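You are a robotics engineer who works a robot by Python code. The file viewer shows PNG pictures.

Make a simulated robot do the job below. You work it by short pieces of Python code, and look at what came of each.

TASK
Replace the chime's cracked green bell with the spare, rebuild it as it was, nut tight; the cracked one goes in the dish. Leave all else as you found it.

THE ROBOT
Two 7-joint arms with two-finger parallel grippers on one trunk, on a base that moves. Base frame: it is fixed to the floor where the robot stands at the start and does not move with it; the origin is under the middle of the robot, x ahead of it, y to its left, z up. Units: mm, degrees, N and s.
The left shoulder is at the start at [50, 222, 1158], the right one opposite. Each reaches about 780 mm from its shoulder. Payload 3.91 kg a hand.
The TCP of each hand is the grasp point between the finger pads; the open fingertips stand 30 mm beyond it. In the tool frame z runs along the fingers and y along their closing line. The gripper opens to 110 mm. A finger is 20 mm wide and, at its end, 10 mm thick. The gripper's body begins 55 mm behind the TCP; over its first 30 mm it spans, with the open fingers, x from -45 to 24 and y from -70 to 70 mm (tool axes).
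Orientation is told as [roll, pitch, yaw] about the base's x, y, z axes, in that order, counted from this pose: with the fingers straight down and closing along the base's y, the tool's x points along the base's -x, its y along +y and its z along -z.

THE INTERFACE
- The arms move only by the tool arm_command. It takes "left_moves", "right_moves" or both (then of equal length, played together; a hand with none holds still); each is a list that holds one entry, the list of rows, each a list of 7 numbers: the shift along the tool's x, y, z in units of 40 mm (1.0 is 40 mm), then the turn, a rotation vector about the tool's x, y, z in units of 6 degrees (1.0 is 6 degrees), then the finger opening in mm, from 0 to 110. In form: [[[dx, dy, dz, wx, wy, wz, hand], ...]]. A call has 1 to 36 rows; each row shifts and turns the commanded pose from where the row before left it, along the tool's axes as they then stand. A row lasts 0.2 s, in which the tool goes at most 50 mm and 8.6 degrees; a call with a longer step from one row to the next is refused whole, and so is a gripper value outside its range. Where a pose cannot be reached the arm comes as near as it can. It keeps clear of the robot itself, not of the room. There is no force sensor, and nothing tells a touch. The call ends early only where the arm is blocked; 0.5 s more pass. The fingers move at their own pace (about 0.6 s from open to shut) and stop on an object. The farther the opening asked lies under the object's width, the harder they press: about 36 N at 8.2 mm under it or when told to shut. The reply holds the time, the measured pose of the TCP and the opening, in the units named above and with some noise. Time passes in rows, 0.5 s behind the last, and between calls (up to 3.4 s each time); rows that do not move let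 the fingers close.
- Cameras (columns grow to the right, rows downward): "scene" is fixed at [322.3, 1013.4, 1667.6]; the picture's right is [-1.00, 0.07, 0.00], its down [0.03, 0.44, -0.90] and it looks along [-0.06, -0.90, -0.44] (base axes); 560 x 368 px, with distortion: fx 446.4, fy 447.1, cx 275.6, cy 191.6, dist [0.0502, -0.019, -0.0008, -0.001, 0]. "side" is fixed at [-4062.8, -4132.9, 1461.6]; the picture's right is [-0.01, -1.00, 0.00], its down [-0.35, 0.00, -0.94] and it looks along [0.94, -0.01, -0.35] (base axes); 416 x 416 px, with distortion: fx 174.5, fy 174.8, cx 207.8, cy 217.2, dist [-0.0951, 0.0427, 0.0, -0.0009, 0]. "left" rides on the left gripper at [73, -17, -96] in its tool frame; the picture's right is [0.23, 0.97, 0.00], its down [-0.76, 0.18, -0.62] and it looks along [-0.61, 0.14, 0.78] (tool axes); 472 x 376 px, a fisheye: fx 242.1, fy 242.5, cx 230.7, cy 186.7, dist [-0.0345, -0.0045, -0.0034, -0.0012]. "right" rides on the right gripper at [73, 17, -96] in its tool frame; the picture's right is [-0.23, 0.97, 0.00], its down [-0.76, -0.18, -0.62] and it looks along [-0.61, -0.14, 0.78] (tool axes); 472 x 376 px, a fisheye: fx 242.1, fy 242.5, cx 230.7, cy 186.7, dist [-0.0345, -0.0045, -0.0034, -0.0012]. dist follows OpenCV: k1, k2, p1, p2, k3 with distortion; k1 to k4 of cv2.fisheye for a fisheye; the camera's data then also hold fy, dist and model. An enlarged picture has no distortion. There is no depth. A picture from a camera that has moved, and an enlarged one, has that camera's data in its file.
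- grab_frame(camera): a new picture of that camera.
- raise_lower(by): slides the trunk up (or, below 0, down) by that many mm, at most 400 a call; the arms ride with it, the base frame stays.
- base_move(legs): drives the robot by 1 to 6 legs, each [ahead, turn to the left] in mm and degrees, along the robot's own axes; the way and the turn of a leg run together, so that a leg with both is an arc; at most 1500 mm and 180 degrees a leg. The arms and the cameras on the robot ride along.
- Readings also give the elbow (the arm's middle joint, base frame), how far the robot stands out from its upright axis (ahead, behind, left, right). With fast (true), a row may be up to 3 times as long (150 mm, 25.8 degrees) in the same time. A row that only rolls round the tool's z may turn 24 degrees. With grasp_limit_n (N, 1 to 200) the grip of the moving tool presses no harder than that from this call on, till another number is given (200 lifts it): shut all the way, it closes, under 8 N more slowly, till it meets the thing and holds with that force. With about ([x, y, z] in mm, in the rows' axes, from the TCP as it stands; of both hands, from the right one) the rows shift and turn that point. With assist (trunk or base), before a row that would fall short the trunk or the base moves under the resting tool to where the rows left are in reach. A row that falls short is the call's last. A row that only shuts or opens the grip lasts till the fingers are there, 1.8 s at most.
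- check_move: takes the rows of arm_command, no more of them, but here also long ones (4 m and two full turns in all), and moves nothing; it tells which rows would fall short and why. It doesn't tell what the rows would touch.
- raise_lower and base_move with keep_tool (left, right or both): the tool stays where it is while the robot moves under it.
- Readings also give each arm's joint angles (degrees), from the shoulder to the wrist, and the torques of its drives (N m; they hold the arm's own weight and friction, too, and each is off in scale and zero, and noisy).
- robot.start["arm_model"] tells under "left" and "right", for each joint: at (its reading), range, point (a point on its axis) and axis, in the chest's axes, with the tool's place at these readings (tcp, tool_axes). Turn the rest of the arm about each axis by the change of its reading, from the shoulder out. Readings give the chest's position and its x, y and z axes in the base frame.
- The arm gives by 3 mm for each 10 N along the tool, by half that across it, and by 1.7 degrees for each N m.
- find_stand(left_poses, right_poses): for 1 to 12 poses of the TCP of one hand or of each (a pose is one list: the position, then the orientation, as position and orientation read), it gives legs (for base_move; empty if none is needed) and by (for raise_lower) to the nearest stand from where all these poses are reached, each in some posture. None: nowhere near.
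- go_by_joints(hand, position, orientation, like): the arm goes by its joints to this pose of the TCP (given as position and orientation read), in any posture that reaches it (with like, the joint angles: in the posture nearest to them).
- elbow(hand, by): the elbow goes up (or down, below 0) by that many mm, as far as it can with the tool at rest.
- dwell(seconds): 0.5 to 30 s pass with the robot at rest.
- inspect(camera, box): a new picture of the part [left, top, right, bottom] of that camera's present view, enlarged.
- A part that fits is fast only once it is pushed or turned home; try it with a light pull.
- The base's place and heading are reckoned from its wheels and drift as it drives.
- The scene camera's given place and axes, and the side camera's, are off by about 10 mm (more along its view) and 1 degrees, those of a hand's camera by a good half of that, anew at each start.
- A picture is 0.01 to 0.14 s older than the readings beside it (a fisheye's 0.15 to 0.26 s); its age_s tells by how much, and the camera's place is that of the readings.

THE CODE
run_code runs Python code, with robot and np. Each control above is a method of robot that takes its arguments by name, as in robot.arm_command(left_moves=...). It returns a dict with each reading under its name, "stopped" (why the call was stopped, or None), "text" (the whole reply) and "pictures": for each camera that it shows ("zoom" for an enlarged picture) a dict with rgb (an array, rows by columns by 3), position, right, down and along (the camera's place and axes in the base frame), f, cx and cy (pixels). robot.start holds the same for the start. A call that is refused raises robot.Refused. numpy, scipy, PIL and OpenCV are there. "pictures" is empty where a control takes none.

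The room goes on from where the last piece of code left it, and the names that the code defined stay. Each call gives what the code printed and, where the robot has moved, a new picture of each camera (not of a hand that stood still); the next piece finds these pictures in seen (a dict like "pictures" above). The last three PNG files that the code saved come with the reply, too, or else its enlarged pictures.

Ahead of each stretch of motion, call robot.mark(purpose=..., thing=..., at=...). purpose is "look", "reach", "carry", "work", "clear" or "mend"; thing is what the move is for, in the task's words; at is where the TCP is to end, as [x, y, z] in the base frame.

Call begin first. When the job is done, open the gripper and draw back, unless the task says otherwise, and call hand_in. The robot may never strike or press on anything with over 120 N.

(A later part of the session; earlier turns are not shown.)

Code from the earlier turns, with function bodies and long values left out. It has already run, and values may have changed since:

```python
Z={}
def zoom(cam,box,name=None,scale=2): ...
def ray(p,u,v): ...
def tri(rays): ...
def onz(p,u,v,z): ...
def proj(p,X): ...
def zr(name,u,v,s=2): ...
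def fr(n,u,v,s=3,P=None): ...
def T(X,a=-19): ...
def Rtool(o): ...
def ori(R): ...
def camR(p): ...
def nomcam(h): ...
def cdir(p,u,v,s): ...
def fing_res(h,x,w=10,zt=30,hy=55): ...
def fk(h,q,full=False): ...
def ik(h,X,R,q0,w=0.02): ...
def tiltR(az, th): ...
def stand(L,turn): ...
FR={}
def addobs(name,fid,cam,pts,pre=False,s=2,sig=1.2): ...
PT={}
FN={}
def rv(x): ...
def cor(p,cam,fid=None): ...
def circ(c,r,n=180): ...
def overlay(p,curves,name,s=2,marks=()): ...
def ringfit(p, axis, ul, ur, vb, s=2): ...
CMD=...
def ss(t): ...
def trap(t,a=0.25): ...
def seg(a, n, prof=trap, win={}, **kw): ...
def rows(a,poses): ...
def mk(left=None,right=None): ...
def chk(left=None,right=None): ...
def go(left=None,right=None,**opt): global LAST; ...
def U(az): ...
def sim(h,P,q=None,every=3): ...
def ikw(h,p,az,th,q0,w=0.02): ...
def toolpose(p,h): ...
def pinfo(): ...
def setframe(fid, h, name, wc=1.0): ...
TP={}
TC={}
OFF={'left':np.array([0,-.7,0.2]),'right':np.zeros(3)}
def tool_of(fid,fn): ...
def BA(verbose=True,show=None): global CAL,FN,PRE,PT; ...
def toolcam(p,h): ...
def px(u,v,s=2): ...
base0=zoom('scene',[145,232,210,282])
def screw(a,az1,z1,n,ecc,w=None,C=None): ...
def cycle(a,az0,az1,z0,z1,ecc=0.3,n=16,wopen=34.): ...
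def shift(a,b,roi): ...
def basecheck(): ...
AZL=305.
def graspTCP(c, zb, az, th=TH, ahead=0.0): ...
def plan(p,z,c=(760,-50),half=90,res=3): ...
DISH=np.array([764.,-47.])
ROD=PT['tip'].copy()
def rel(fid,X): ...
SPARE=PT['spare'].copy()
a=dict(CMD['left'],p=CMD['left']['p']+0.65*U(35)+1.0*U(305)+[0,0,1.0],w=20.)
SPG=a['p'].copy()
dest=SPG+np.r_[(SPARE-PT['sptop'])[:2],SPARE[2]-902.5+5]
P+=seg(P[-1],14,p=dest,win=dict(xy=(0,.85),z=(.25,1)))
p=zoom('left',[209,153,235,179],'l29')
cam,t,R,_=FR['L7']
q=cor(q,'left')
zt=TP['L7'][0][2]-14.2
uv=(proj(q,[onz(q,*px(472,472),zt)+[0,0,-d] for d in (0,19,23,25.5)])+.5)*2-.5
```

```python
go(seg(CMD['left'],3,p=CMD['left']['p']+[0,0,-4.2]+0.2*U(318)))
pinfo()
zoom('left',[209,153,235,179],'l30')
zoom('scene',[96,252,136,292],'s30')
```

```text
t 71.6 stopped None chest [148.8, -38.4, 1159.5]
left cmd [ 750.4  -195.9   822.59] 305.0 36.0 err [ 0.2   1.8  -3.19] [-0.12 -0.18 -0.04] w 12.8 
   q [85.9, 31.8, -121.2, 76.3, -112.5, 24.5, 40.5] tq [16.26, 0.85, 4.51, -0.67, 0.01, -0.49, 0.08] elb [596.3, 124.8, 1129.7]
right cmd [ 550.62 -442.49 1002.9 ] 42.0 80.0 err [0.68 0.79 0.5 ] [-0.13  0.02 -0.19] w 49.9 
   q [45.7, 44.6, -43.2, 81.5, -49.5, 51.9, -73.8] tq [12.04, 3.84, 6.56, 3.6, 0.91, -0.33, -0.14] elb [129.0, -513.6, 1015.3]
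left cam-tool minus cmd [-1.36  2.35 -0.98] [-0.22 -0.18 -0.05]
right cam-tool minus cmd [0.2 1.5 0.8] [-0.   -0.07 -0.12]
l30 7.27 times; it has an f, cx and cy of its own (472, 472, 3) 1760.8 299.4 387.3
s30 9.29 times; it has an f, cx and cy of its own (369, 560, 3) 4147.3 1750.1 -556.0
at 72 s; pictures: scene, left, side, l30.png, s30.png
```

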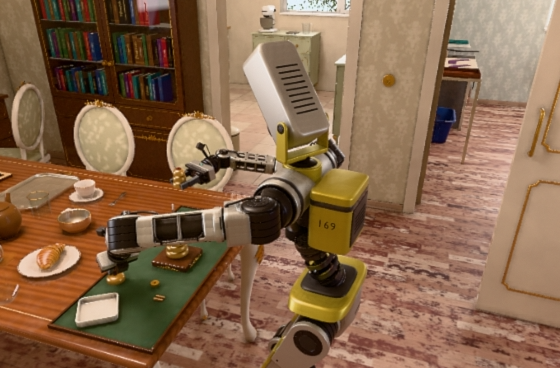

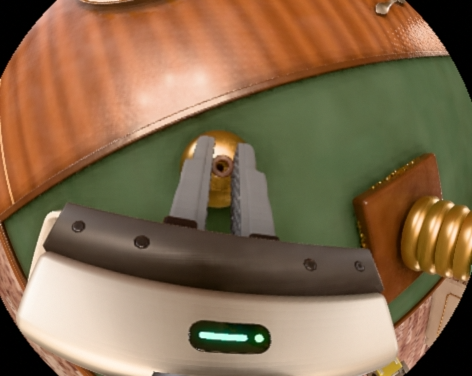

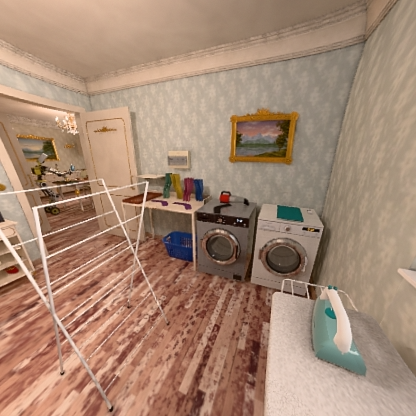

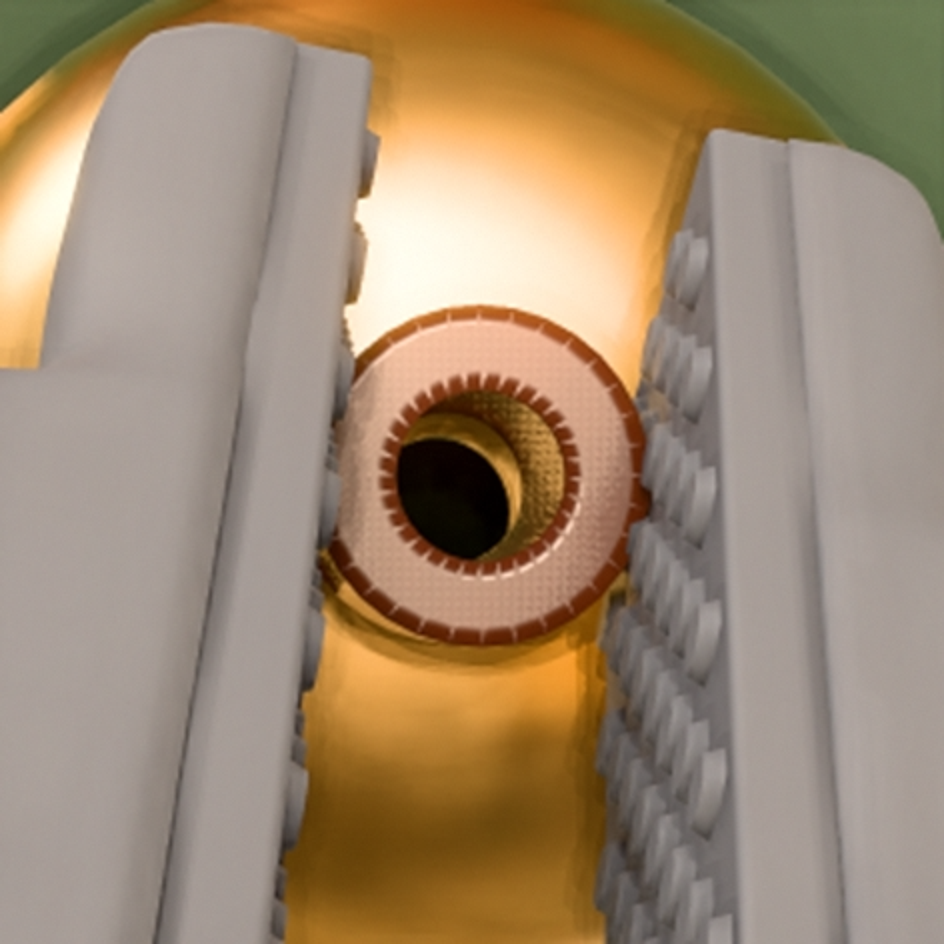

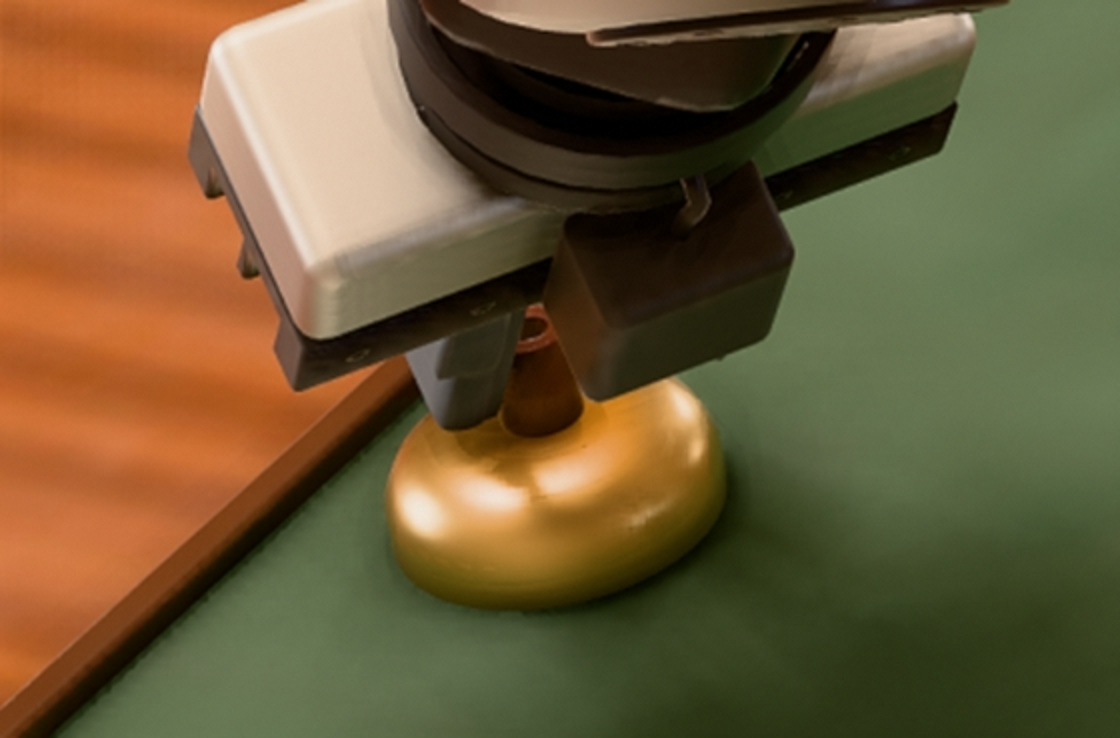

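```python
def fcam(fid,name,h):
    setframe(fid,h,name); q=dict(Z[name]); cam,t,R,_=FR.pop(fid); q.update(position=t,right=R[:,0],down=R[:,1],along=R[:,2]); tp=TP.pop(fid); TC.pop(fid); return cor(q,h),tp
FR.pop('L7');TP.pop('L7');TC.pop('L7')
q,tp=fcam('x','l30','left'); zt=tp[0][2]-14.2
d=onz(q,*px(438,510),zt-21.5)-onz(q,*px(481,474),zt); print(d); d[2]=0
go(seg(CMD['left'],2,p=CMD['left']['p']+d))
zoom('left',[209,153,235,179],'l31')
zoom('scene',[96,252,136,292],'s31')
```

```text
[ -0.64   0.77 -21.5 ]
t 72.3 stopped None chest [148.8, -38.3, 1159.5]
left cmd [ 749.76 -195.13  822.59] 305.0 36.0 err [-0.26  0.83 -2.29] [-0.12 -0.18 -0.04] w 12.8 
   q [85.9, 32.1, -121.2, 76.8, -113.1, 24.5, 41.0] tq [15.9, 0.13, 5.22, -0.88, 0.03, -0.42, 0.07] elb [599.8, 125.4, 1129.5]
right cmd [ 550.62 -442.49 1002.9 ] 42.0 80.0 err [0.68 0.79 0.4 ] [-0.13  0.02 -0.19] w 49.9 
   q [45.7, 44.6, -43.1, 81.5, -49.5, 51.9, -73.8] tq [12.24, 3.61, 6.5, 3.54, 0.91, -0.34, -0.12] elb [129.0, -513.6, 1015.3]
l31 7.27 times; it has an f, cx and cy of its own (472, 472, 3) 1760.8 299.4 387.3
s31 9.29 times; it has an f, cx and cy of its own (369, 560, 3) 4147.3 1750.1 -556.0
at 72 s; pictures: scene, side, l31.png, s31.png
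```

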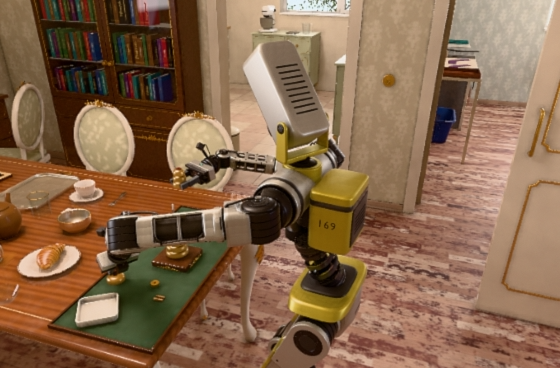

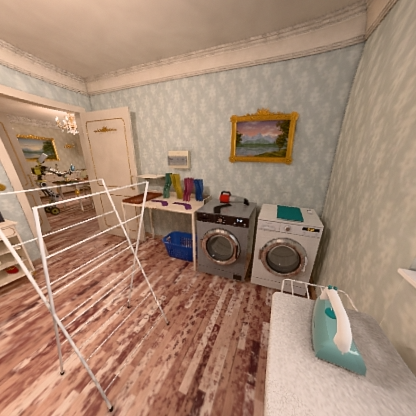

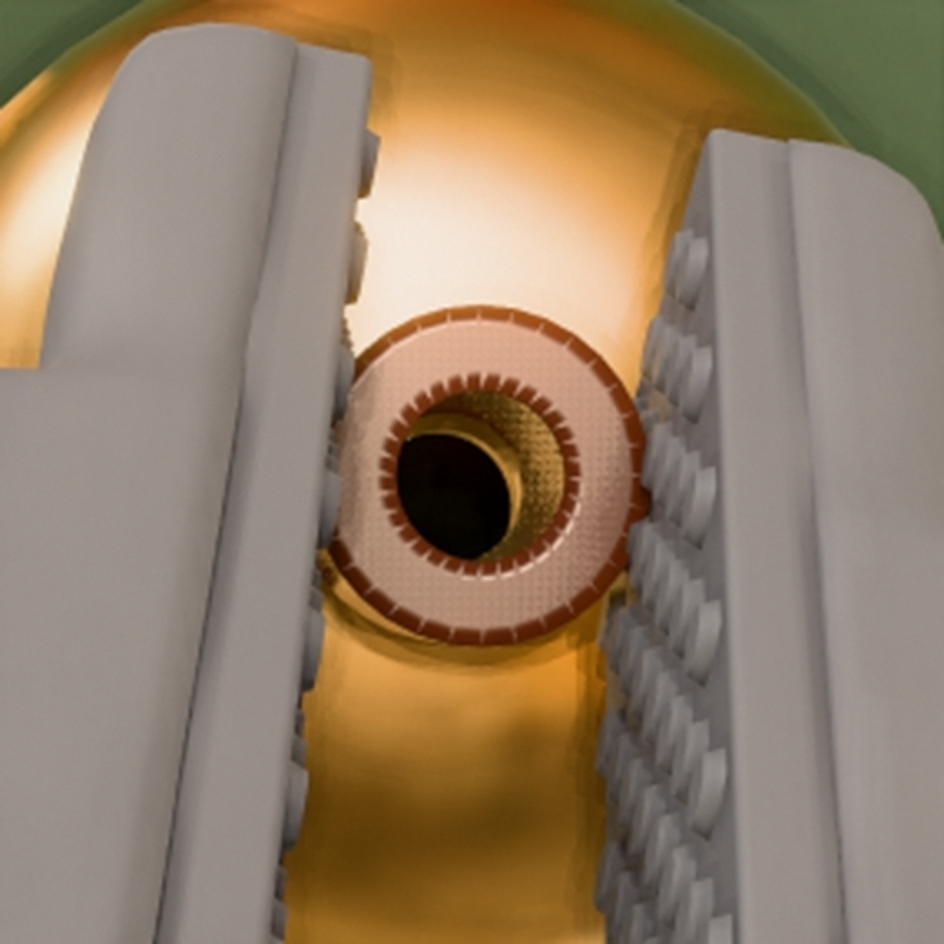

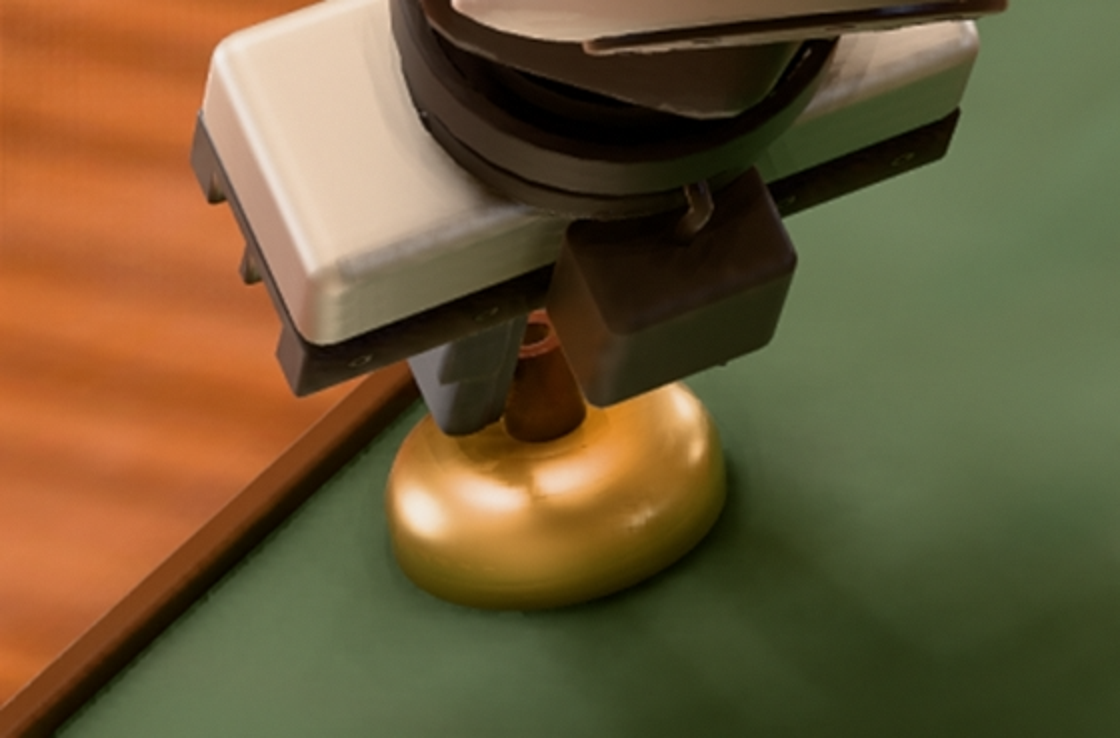

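```python
P=seg(CMD['left'],2,p=CMD['left']['p']+np.array([-0.55,0.65,0.3]))
P+=[dict(P[-1]),dict(P[-1],w=17.),dict(P[-1],w=26.)]
go(P)
zoom('left',[209,153,235,179],'l32')
zoom('scene',[96,252,136,292],'s32')
```

```text
t 73.8 stopped None chest [148.8, -38.4, 1159.5]
left cmd [ 749.21 -194.48  822.89] 305.0 36.0 err [ 0.39 -0.12 -2.79] [-0.08 -0.06 -0.1 ] w 25.9 
   q [85.9, 32.0, -121.2, 76.7, -112.8, 24.6, 40.8] tq [16.14, -0.02, 4.66, -0.98, -0.13, -0.49, 0.13] elb [599.8, 125.4, 1129.5]
right cmd [ 550.62 -442.49 1002.9 ] 42.0 80.0 err [0.78 0.89 0.4 ] [-0.13  0.02 -0.19] w 49.9 
   q [45.7, 44.6, -43.2, 81.5, -49.5, 51.9, -73.8] tq [12.02, 3.75, 6.5, 3.54, 0.91, -0.33, -0.14] elb [129.0, -513.6, 1015.3]
l32 7.27 times; it has an f, cx and cy of its own (472, 472, 3) 1760.8 299.4 387.3
s32 9.29 times; it has an f, cx and cy of its own (369, 560, 3) 4147.3 1750.1 -556.0
at 74 s; pictures: scene, left, side, l32.png, s32.png
```

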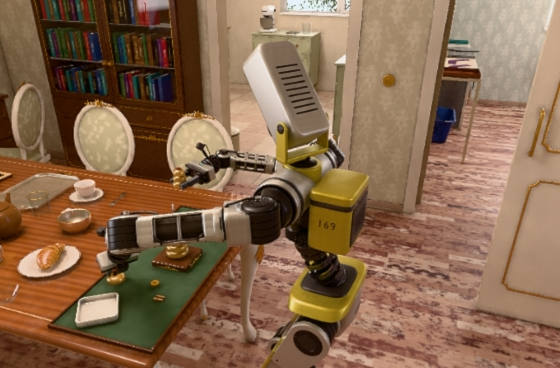

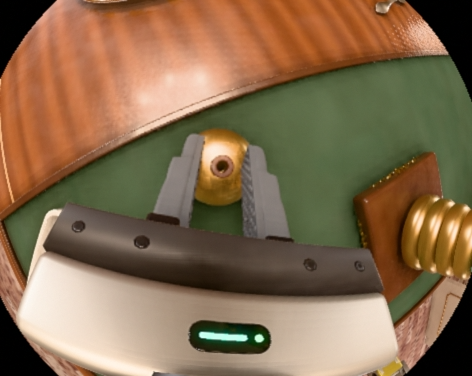

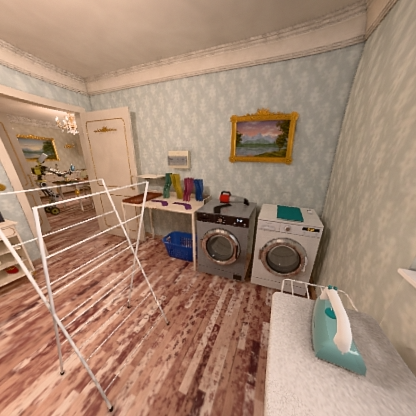

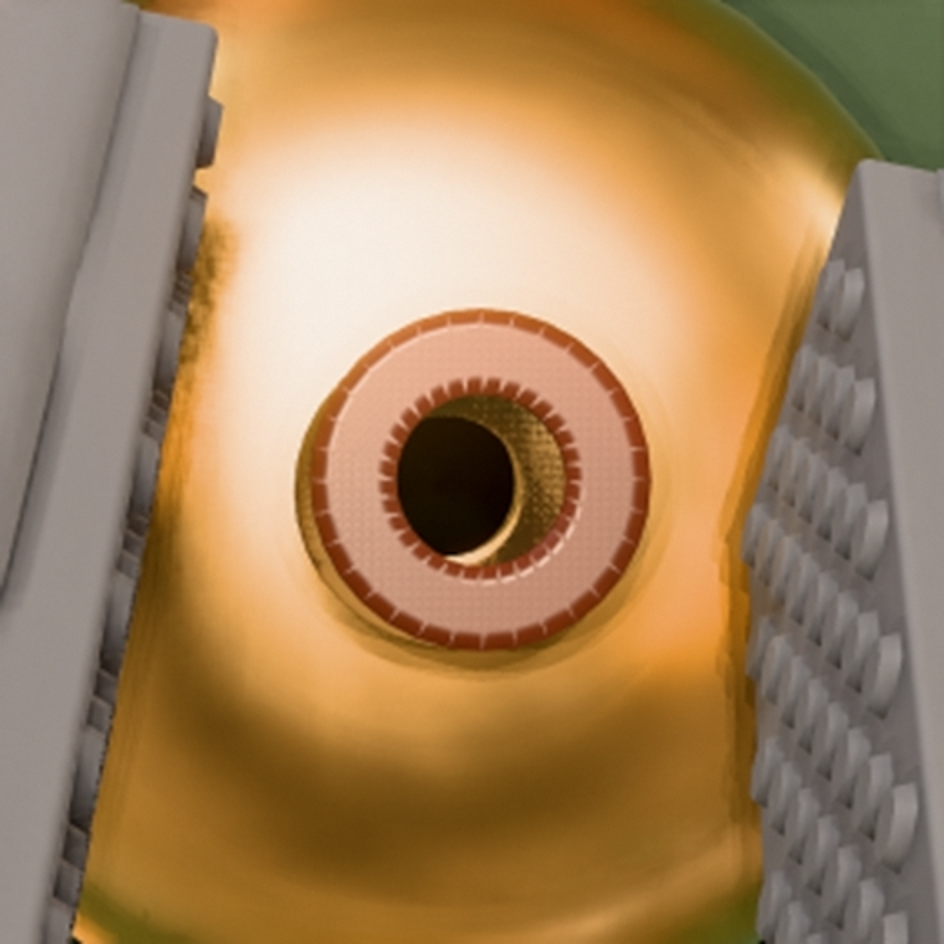

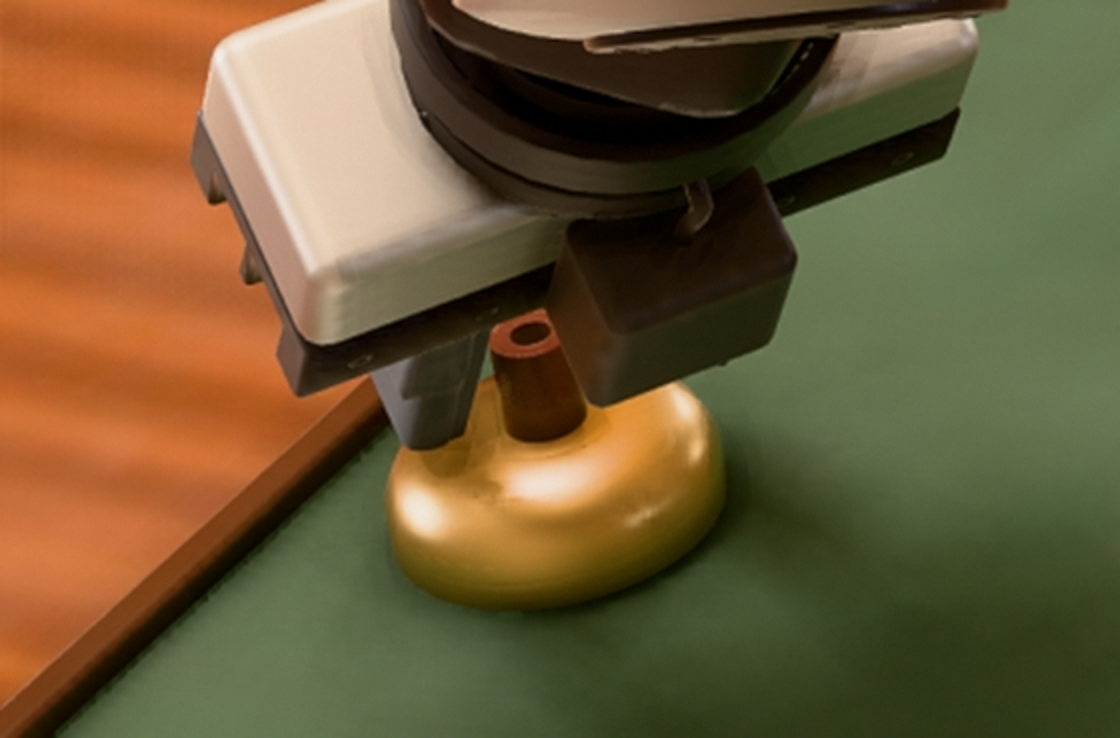

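```python
from scipy.interpolate import CubicSpline, PchipInterpolator
SPSET=dict(CMD['left'])
def via(a,pts,n,prof=trap,win={},**kw):
    Pn=np.vstack([a['p']]+[np.array(p,float) for p in pts]); d=np.r_[0,np.cumsum(np.linalg.norm(np.diff(Pn,axis=0),axis=1)**0.7)]; d/=d[-1]
    cs=PchipInterpolator(d,Pn); out=seg(a,n,prof,win,**kw)
    for i,o in enumerate(out): o['p']=cs(float(prof((i+1)/n)))
    return out
def handpts(c):
    R=tiltR(c['az'],c['th']); w=max(c['w'],0)/2; L=[]
    for s in (-1,1):
        for x in (-10,0,10):
            for z in np.linspace(-55,30,12):
                for y in (w,w+(10 if z>8 else 18)): L.append((x,s*y,z))
    for x in (-24,24):
        for y in np.linspace(-70,70,15):
            for z in (-55,-85): L.append((x,y,z))
    for y in (-20,0,20): L+= [(-45,y,-55),(-45,y,-85),(75,y-12,-95),(95,y-12,-105)]
    return c['p']+np.array(L)@R.T
def clear_chime(P,top=903):
    out=[]
    for c in P:
        X=handpts(c); r=np.linalg.norm(X[:,:2]-ROD[:2],axis=1); z=X[:,2]
        rad=np.where(z<790,92,np.where(z<top,28.3+(883-np.minimum(z,883))*2.5/21+np.where(z<883,0,0),np.where(z<987,3,-1e3)))
        out.append(round(float((r-rad).min())))
    print('clearance',out)
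OFF['left']=np.array([-0.8,1.1,-1.4])
GG=graspTCP(ROD,885.0,AZL)-OFF['left']; print(GG)
a=CMD['left']
P=via(a,[a['p']+[-3,4,32],a['p']+[-110,20,95],GG-68*U(AZL)+[8,6,14],GG],22,w=72,win=dict(w=(.2,.6)))
clear_chime(P); chk(P)
robot.mark(purpose='reach',thing='cracked green bell',at=GG.round(1).tolist())
go(P)
pinfo()
zoom('left',[145,85,305,245],'l33')
```

```text
[ 566.03 -296.4   916.15]
clearance [110, 110, 111, 116, 117, 114, 119, 105, 92, 75, 60, 51, 43, 49, 47, 41, 31, 14, 5, 6, 7, 8]
left_moves 22 max step 28.45582403960529 0.0
every row is in reach
t 78.8 stopped None chest [148.9, -39.4, 1157.2]
left cmd [ 566.03 -296.4   916.15] 305.0 36.0 err [-0.13  1.3  -0.35] [-0.27  0.21  0.06] w 71.8 
   q [92.9, 18.8, -110.2, 102.6, -128.8, 55.8, 76.1] tq [14.8, 0.81, 5.46, -0.12, -0.3, -0.1, 0.06] elb [591.2, 53.4, 1166.2]
right cmd [ 550.62 -442.49 1002.9 ] 42.0 80.0 err [1.08 0.59 0.2 ] [-0.01 -0.01 -0.1 ] w 49.9 
   q [46.0, 44.8, -43.5, 81.6, -49.2, 51.7, -73.6] tq [12.25, 4.15, 6.41, 3.62, 0.86, -0.21, -0.12] elb [127.4, -511.6, 1018.0]
left cam-tool minus cmd [-0.22 -0.15 -1.03] [-0.24  0.23  0.18]
right cam-tool minus cmd [0.58 1.29 0.56] [ 0.06 -0.06 -0.12]
l33 2.63 times; it has an f, cx and cy of its own (472, 472, 3) 636.0 254.3 304.6
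at 79 s; pictures: scene, left, side, l33.png
```

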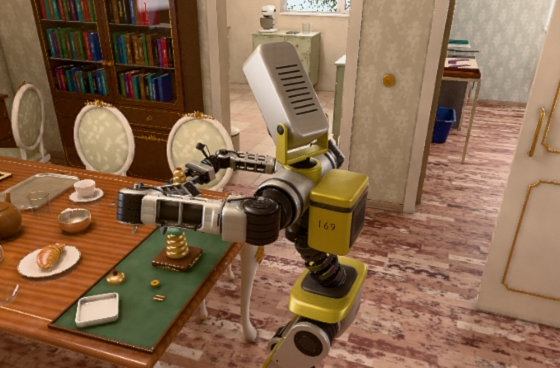

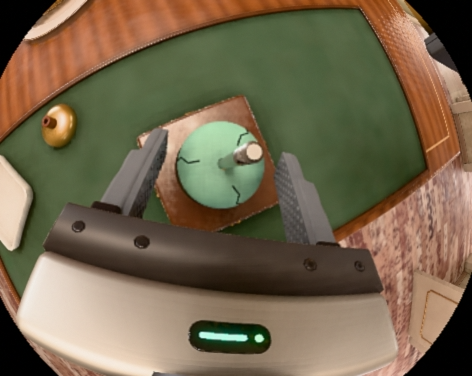

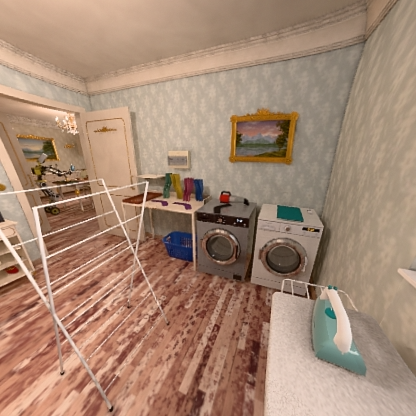

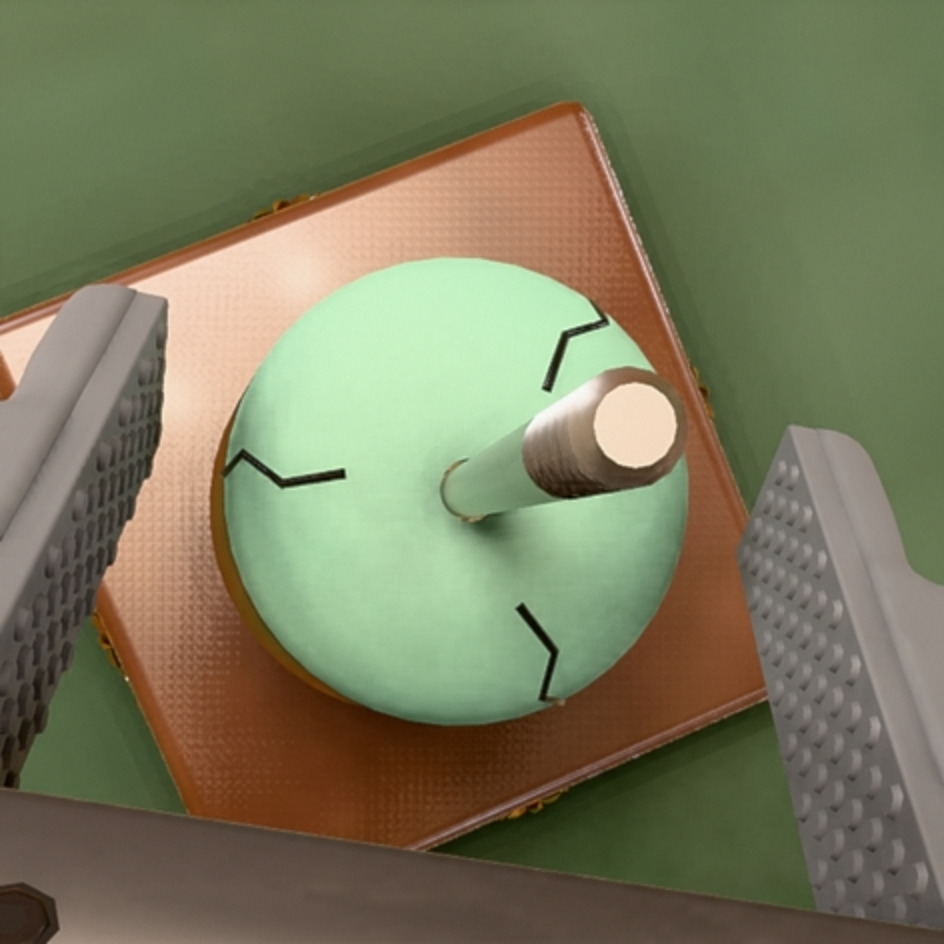

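```python
setframe('L8','left','l33')
addobs('l33','L8','left',dict(tip=(635,425),cfr=(580,113),k2=(542,698),k3=(283,483)),sig=2)
BA(show=['tip','spare'])
ROD=PT['tip'].copy()
print(rel('L8',ROD))
q=cor(Z['l33'],'left','L8'); print('hole',onz(q,*px(471,490),902.5))
```

```text
R2 fb 1.32; R2 fc 0.99; 
cost 40.03974951360143 pre [-0.16  1.54 -0.92] g [ 9.59 29.41 55.53]
scene [-9.51  7.25  0.54  0.33  0.15 -0.34] +- [6.85 7.84 4.86 0.29 0.27 0.16]
left [ 6.05  1.62 -7.85  0.05 -0.66  0.17] +- [0.23 0.26 0.57 0.07 0.08 0.08]
right [ 2.29 -2.6   1.72 -0.06  0.33  0.14] +- [0.23 0.34 0.57 0.09 0.08 0.08]
tip [ 570.89 -303.35  984.73] +- [0.28 0.29 0.41]
spare [ 754.63 -202.04  788.24] +- [0.77 0.5  0.84]
L2 tool-cmd [ 0.14 -1.28  0.21] [ 0.07  0.   -0.01]
R2 tool-cmd [ 0.6  -0.33  0.67] [-0.07 -0.01  0.06]
L3 tool-cmd [-0.28  1.08 -0.  ] [ 0.    0.01 -0.01]
L4 tool-cmd [-0.44  0.03  0.17] [-0.01  0.01  0.04]
R3 tool-cmd [ 0.38  0.24 -0.53] [-0.02 -0.03 -0.05]
L5 tool-cmd [ 0.9   0.99 -0.6 ] [-0.   -0.03  0.01]
R4 tool-cmd [ 0.72 -0.4   0.2 ] [-0.01  0.05  0.02]
L6 tool-cmd [-0.73  1.05 -1.37] [ 0.1  -0.04  0.02]
L8 tool-cmd [-0.91  1.3  -0.87] [0.01 0.01 0.  ]
{'ahead_of_corner': 0.3, 'left': -0.01, 'corner_z': np.float64(885.53), 'dz': np.float64(69.45)}
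hole [ 570.98 -304.46  902.5 ]
at 79 s; pictures: none, as the robot has not moved
```

```python
a=dict(CMD['left']); GG=a['p'].copy()
AZD=326.
DG=graspTCP(DISH,772.0+2.2,AZD)-np.array([0,1.5,-2.2])
P=[dict(a,w=62.),dict(a,w=0.)]
P+=seg(P[-1],11,p=a['p']+[0,0,111])
P+=seg(P[-1],17,p=DG+[0,0,8],az=AZD,win=dict(xy=(0,.78),z=(.2,1),az=(.1,.8)))
P+=seg(P[-1],3,p=DG)
chk(P)
robot.mark(purpose='carry',thing='cracked green bell',at=DG.round(1).tolist())
go(P,grasp_limit_n=25)
pinfo(); basecheck()
zoom('left',[125,65,325,265],'l34')
zoom('scene',[66,275,130,335],'s34')
```

```text
left_moves 33 max step 38.0739888984199 2.3529411764706234
every row is in reach
t 86.1 stopped None chest [148.5, -39.2, 1159.6]
left cmd [755.92 -43.05 806.15] 326.0 36.0 err [ 0.18  1.25 -0.25] [-0.37 -0.11 -0.18] w 55.6 
   q [78.9, 55.8, -114.3, 94.5, -140.6, 34.4, 68.0] tq [11.67, 0.4, 4.85, -0.47, -0.19, -0.21, 0.05] elb [572.4, 247.4, 1120.3]
right cmd [ 550.62 -442.49 1002.9 ] 42.0 80.0 err [0.58 0.89 0.6 ] [-0.06 -0.06 -0.09] w 49.9 
   q [45.8, 44.7, -43.5, 81.4, -49.2, 51.7, -74.0] tq [11.9, 3.61, 6.71, 3.5, 0.9, -0.32, -0.16] elb [130.0, -515.0, 1017.6]
left cam-tool minus cmd [-0.92  2.43  0.54] [-0.31 -0.02 -0.26]
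right cam-tool minus cmd [0.11 1.6  0.91] [-0.   -0.09 -0.11]
Traceback (most recent call last):
  File "code50", line 11, in <module>
    pinfo(); basecheck()
             ~~~~~~~~~^^
  File "code27", line 7, in basecheck
    print('base px shift (0.45 mm/px)',shift(base0,b,(80,200,220,290)),shift(base0,b,(380,100,480,240)))
                                       ~~~~~^^^^^^^^^^^^^^^^^^^^^^^^^^
  File "code27", line 4, in shift
    W=np.eye(2,3,dtype=np.float32); cc,W=cv2.findTransformECC(A,B,W,cv2.MOTION_TRANSLATION); return W[:,2],round(cc,3)
                                         ~~~~~~~~~~~~~~~~~~~~^^^^^^^^^^^^^^^^^^^^^^^^^^^^^^
cv2.error: OpenCV(4.12.0) /io/opencv/modules/video/src/ecc.cpp:589: error: (-7:Iterations do not converge) The algorithm stopped before its convergence. The correlation is going to be minimized. Images may be uncorrelated or non-overlapped in function 'findTransformECC'
at 86 s; pictures: scene, left, side, 171_zoom.png
```

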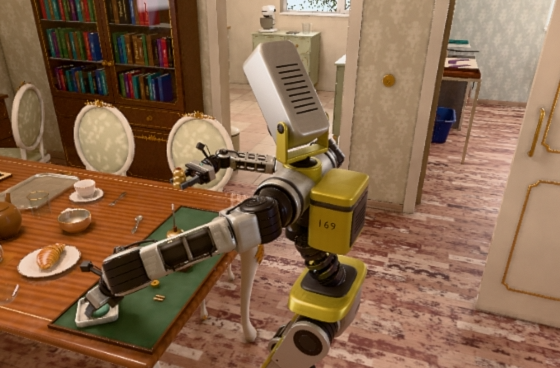

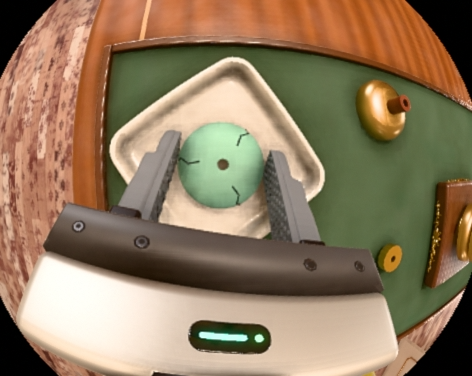

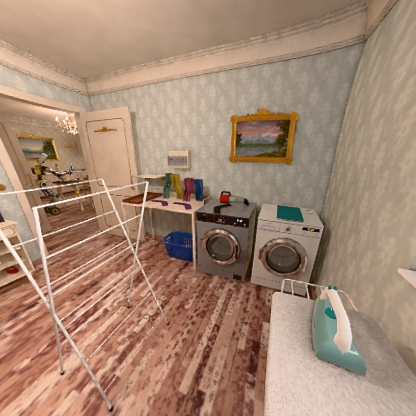

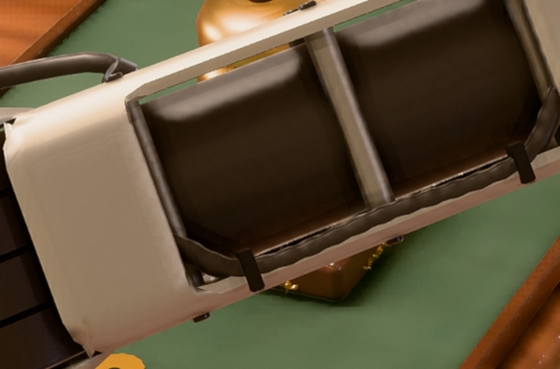

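```python
zoom('left',[125,65,325,265],'l34')
zoom('scene',[72,285,124,332],'s34')
zoom('scene',[157,198,193,240],'s35')
q,tp=fcam('x','l34','left'); print('corner',tp[0]+tp[1]@np.array([-9.6,0,29.8]))
```

```text
l34 1.97 times; it has an f, cx and cy of its own (472, 472, 3) 477.4 251.5 293.6
s34 7.92 times; it has an f, cx and cy of its own (369, 560, 3) 3533.9 1669.9 -730.5
s35 8.83 times; it has an f, cx and cy of its own (369, 560, 3) 3943.5 1165.6 -56.7
corner [763.56 -47.17 775.92]
at 86 s; pictures: l34.png, s34.png, s35.png
```

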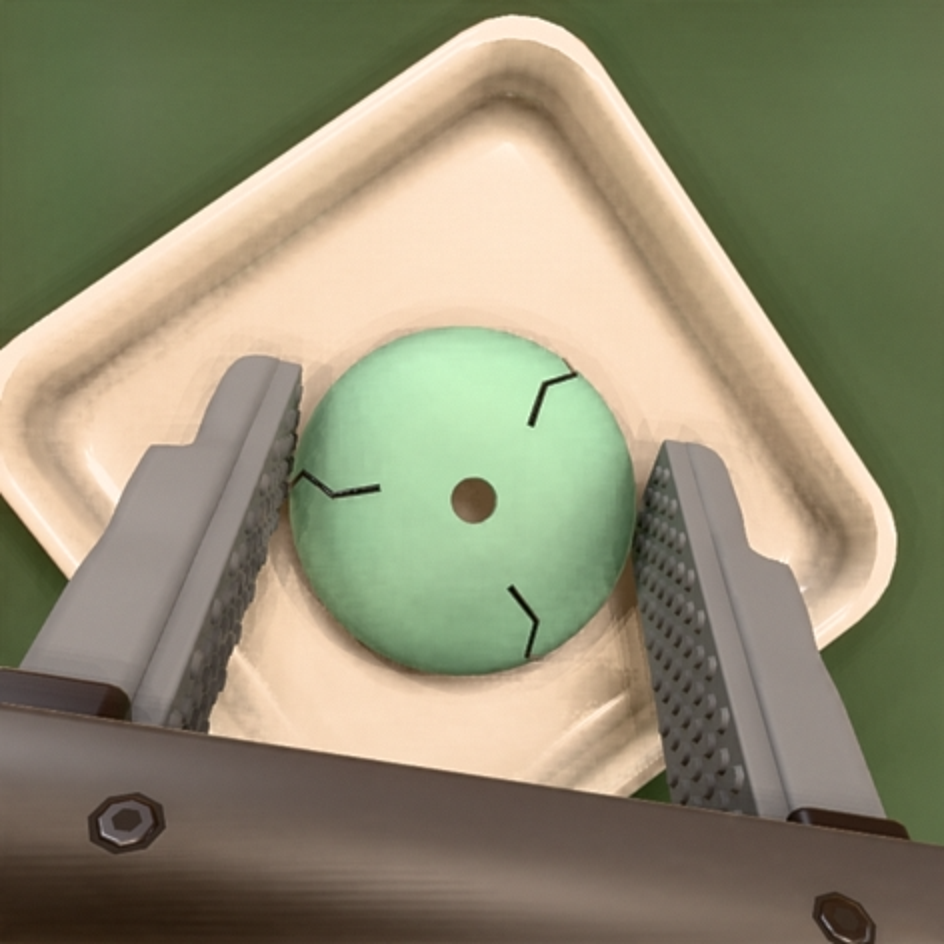

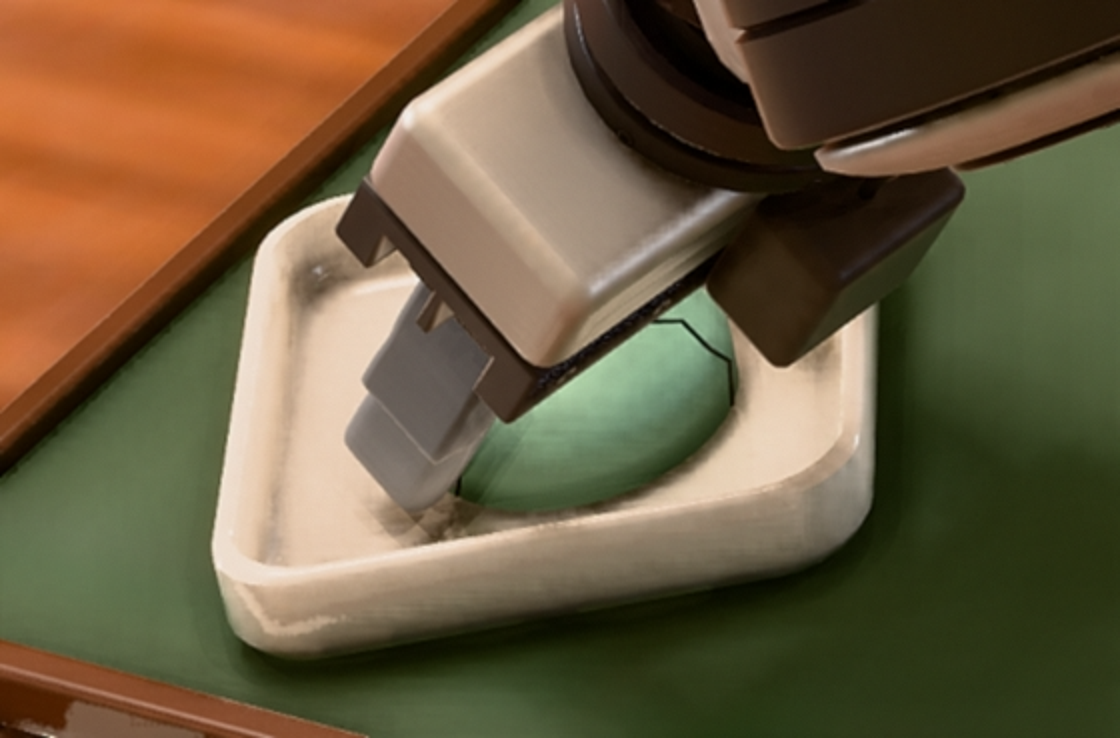

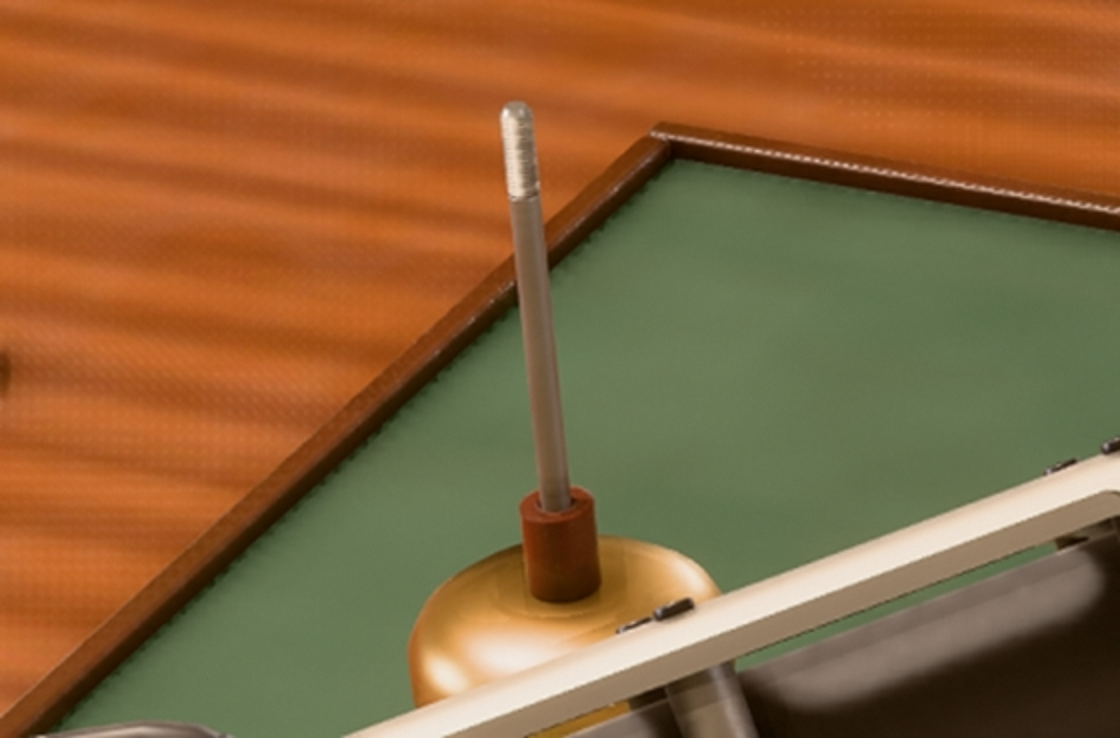

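```python
def basecheck():
    b=robot.inspect(camera='scene',box=[145,232,210,282])['pictures']['zoom']
    for roi in ((80,200,220,290),(380,100,480,240),(250,250,380,310)):
        try: print('base px shift',shift(base0,b,roi),end=' ')
        except Exception: print('hidden',end=' ')
    print()
a=dict(CMD['left'],p=CMD['left']['p']+[0,0,-2.0])
go([a,a,dict(a,w=61.),dict(a,w=68.)])
SG=SPSET['p']+[0,0,-19.3]-0.3*U(305)
a=CMD['left']
P=via(a,[a['p']+[0,-2,40],(a['p']+SG)/2+[0,0,56],SG+[0,2,44],SG],18,az=305,w=72,win=dict(az=(.2,.75),w=(.2,.6)))
print([ (c['p']+tiltR(c['az'],c['th'])@np.array([-9.6,0,29.8])).round().tolist() for c in P])
chk(P)
robot.mark(purpose='reach',thing='spare bell',at=SG.round(1).tolist())
go(P)
pinfo()
zoom('left',[145,85,305,245],'l36')
zoom('scene',[96,252,136,292],'s36')
```

```text
t 87.4 stopped None chest [148.5, -39.2, 1159.3]
left cmd [755.92 -43.05 804.15] 326.0 36.0 err [-0.52  2.65 -0.35] [-0.17 -0.25 -0.2 ] w 67.4 
   q [80.1, 55.2, -116.4, 94.3, -141.4, 33.9, 69.7] tq [11.96, 0.58, 4.32, 0.72, -0.13, -0.33, 0.1] elb [575.3, 244.5, 1120.4]
right cmd [ 550.62 -442.49 1002.9 ] 42.0 80.0 err [0.58 0.89 0.6 ] [-0.06 -0.06 -0.09] w 49.9 
   q [45.8, 44.7, -43.5, 81.4, -49.2, 51.7, -74.0] tq [12.19, 3.78, 6.61, 3.48, 0.91, -0.33, -0.14] elb [130.0, -515.0, 1017.6]
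[[764.0, -49.0, 777.0], [764.0, -49.0, 783.0], [764.0, -49.0, 794.0], [764.0, -50.0, 806.0], [764.0, -51.0, 815.0], [763.0, -62.0, 821.0], [762.0, -82.0, 826.0], [761.0, -106.0, 829.0], [759.0, -127.0, 830.0], [758.0, -149.0, 829.0], [756.0, -173.0, 826.0], [755.0, -192.0, 823.0], [755.0, -200.0, 818.0], [755.0, -201.0, 807.0], [755.0, -202.0, 794.0], [755.0, -202.0, 783.0], [755.0, -202.0, 776.0], [755.0, -202.0, 774.0]]
left_moves 18 max step 23.660294667931826 2.828282828282852
every row is in reach
t 91.4 stopped None chest [148.8, -38.3, 1157.4]
left cmd [ 749.04 -194.23  803.59] 305.0 36.0 err [-0.54  0.53 -1.39] [ 0.07  0.25 -0.12] w 71.8 
   q [82.2, 31.9, -118.3, 74.6, -114.1, 24.7, 39.3] tq [15.84, 0.08, 4.89, -0.78, 0.02, -0.55, 0.06] elb [596.2, 127.0, 1112.6]
right cmd [ 550.62 -442.49 1002.9 ] 42.0 80.0 err [0.68 0.89 0.4 ] [-0.05 -0.05 -0.09] w 49.9 
   q [46.0, 44.8, -43.5, 81.6, -49.2, 51.7, -73.7] tq [12.4, 3.7, 6.6, 3.55, 0.91, -0.33, -0.12] elb [127.6, -513.4, 1013.8]
left cam-tool minus cmd [-1.37  0.41 -1.41] [-0.02  0.18 -0.09]
right cam-tool minus cmd [0.28 1.53 0.71] [ 0.01 -0.07 -0.11]
l36 2.63 times; it has an f, cx and cy of its own (472, 472, 3) 636.0 254.3 304.6
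s36 9.29 times; it has an f, cx and cy of its own (369, 560, 3) 4147.3 1750.1 -556.0
at 91 s; pictures: scene, left, side, l36.png, s36.png
```

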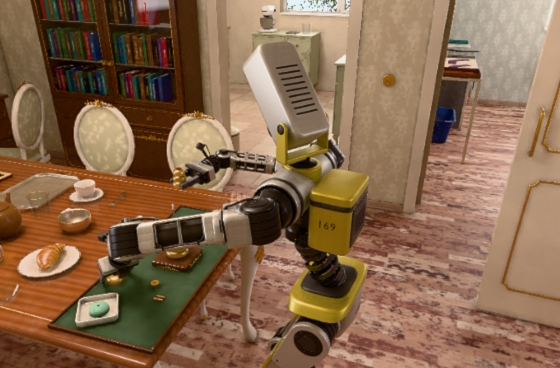

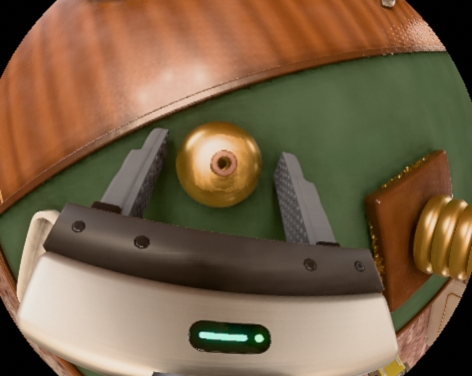

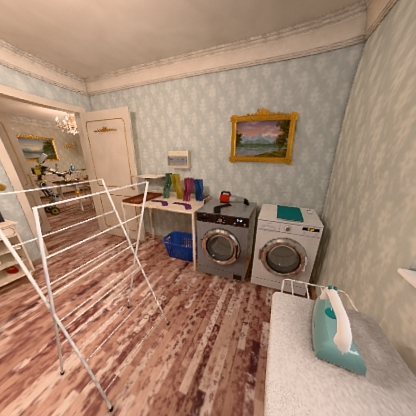

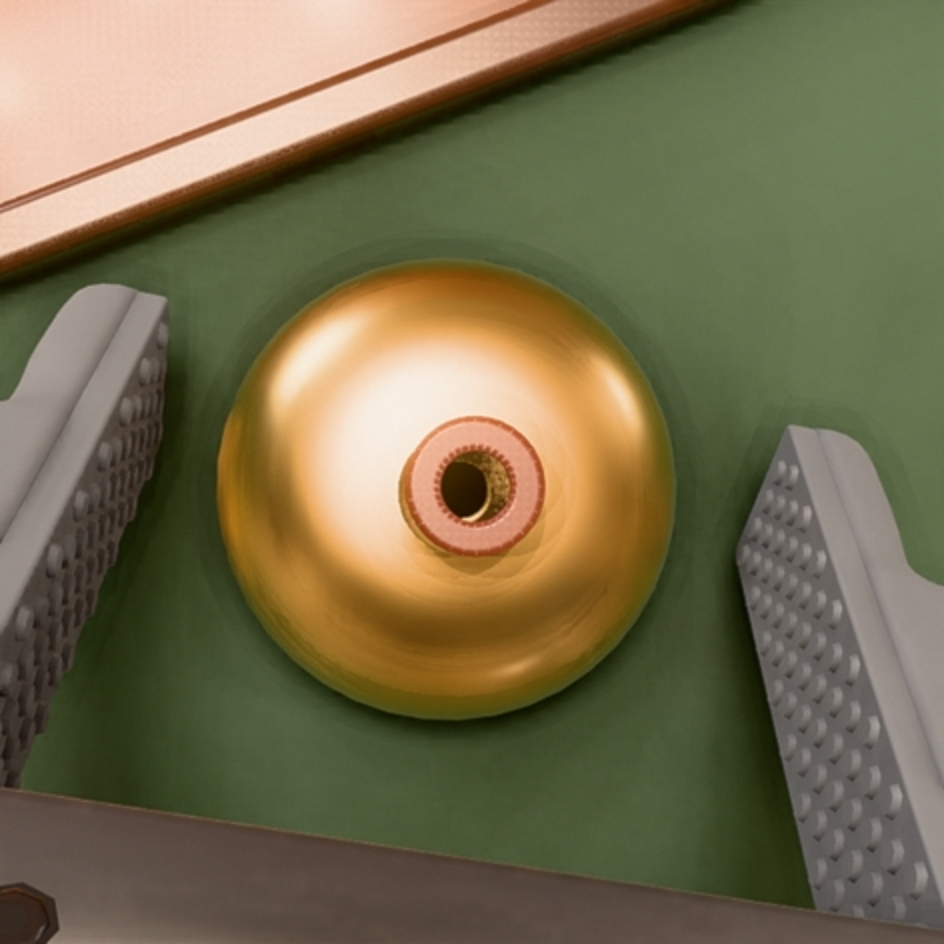

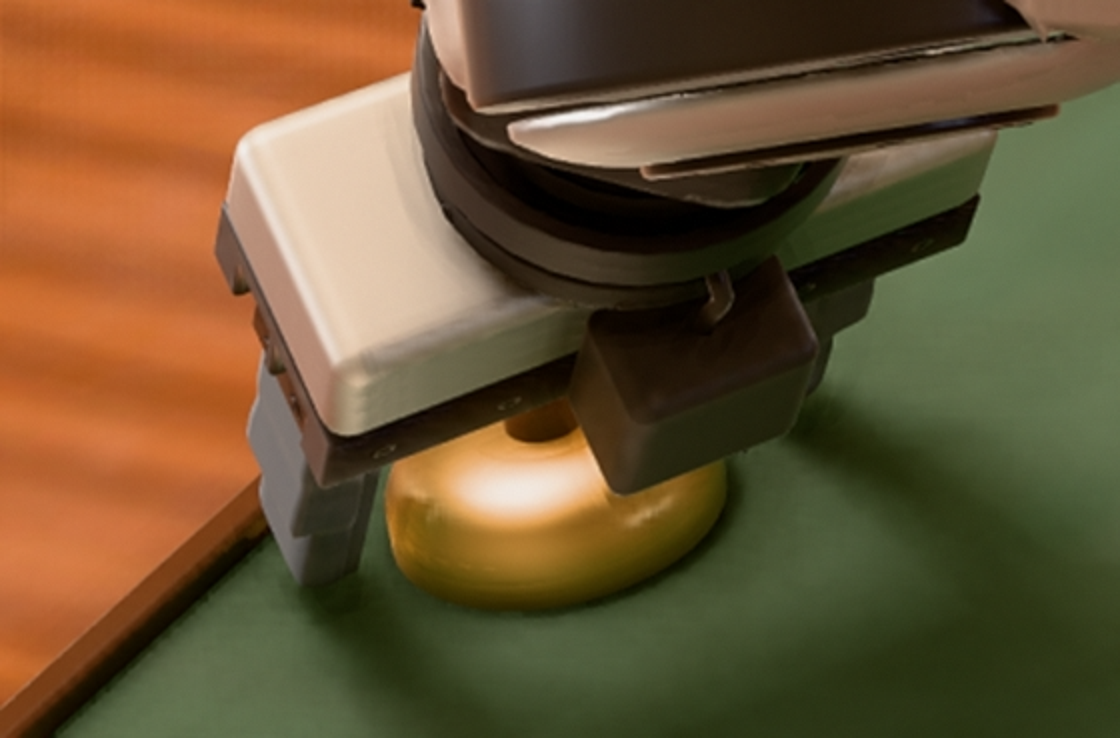

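```python
a=dict(CMD['left'],p=CMD['left']['p']+1.2*U(35)+[0,0,-1.8],w=64.)
P=[a,dict(a,w=59.),dict(a,w=0.)]
top=GG+[0,0,112]
Q=seg(P[-1],22,p=top,win=dict(z=(0,.75),xy=(.15,1)),prof=lambda t:trap(t,.35))
print([(round(float(np.linalg.norm((c['p']-GG)[:2]))),round(c['p'][2]-GG[2]+883.3)) for c in Q])
P+=Q+seg(Q[-1],5,p=GG+[0,0,89],prof=ss)
chk(P)
robot.mark(purpose='carry',thing='spare bell',at=GG.round(1).tolist())
go(P,grasp_limit_n=25)
pinfo()
zoom('left',[145,85,305,245],'l37')
zoom('left',[209,151,235,177],'l38')
zoom('right',[95,85,175,165],'r38')
```

```text
[(211, 771), (211, 776), (211, 785), (210, 798), (207, 815), (201, 835), (193, 856), (182, 877), (168, 898), (151, 919), (134, 940), (117, 958), (99, 973), (82, 984), (65, 991), (48, 995), (33, 995), (21, 995), (12, 995), (5, 995), (1, 995), (0, 995)]
left_moves 30 max step 27.209885409033838 0.0
every row is in reach
t 98.1 stopped None chest [149.2, -39.0, 1159.5]
left cmd [ 566.03 -296.4  1005.15] 305.0 36.0 err [ 0.27  1.5  -1.35] [ 0.12  0.18 -0.16] w 53.6 
   q [106.4, 19.6, -108.7, 105.0, -113.1, 57.1, 71.0] tq [14.79, 0.82, 5.64, -1.68, -0.56, -0.35, 0.11] elb [583.1, 63.3, 1232.0]
right cmd [ 550.62 -442.49 1002.9 ] 42.0 80.0 err [0.78 0.79 0.4 ] [-0.04 -0.03  0.  ] w 49.9 
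   q [45.9, 44.8, -43.5, 81.5, -49.2, 51.7, -73.9] tq [12.02, 3.71, 6.53, 3.51, 0.93, -0.33, -0.15] elb [128.6, -513.7, 1015.7]
left cam-tool minus cmd [ 0.29  1.9  -1.7 ] [ 0.04  0.12 -0.03]
right cam-tool minus cmd [0.28 1.41 0.6 ] [ 0.01 -0.07 -0.12]
l37 2.63 times; it has an f, cx and cy of its own (472, 472, 3) 636.0 254.3 304.6
l38 7.27 times; it has an f, cx and cy of its own (472, 472, 3) 1760.8 299.9 402.3
r38 4.25 times; it has an f, cx and cy of its own (472, 472, 3) 1030.0 714.2 550.0
at 98 s; pictures: scene, left, side, l37.png, l38.png, r38.png
```

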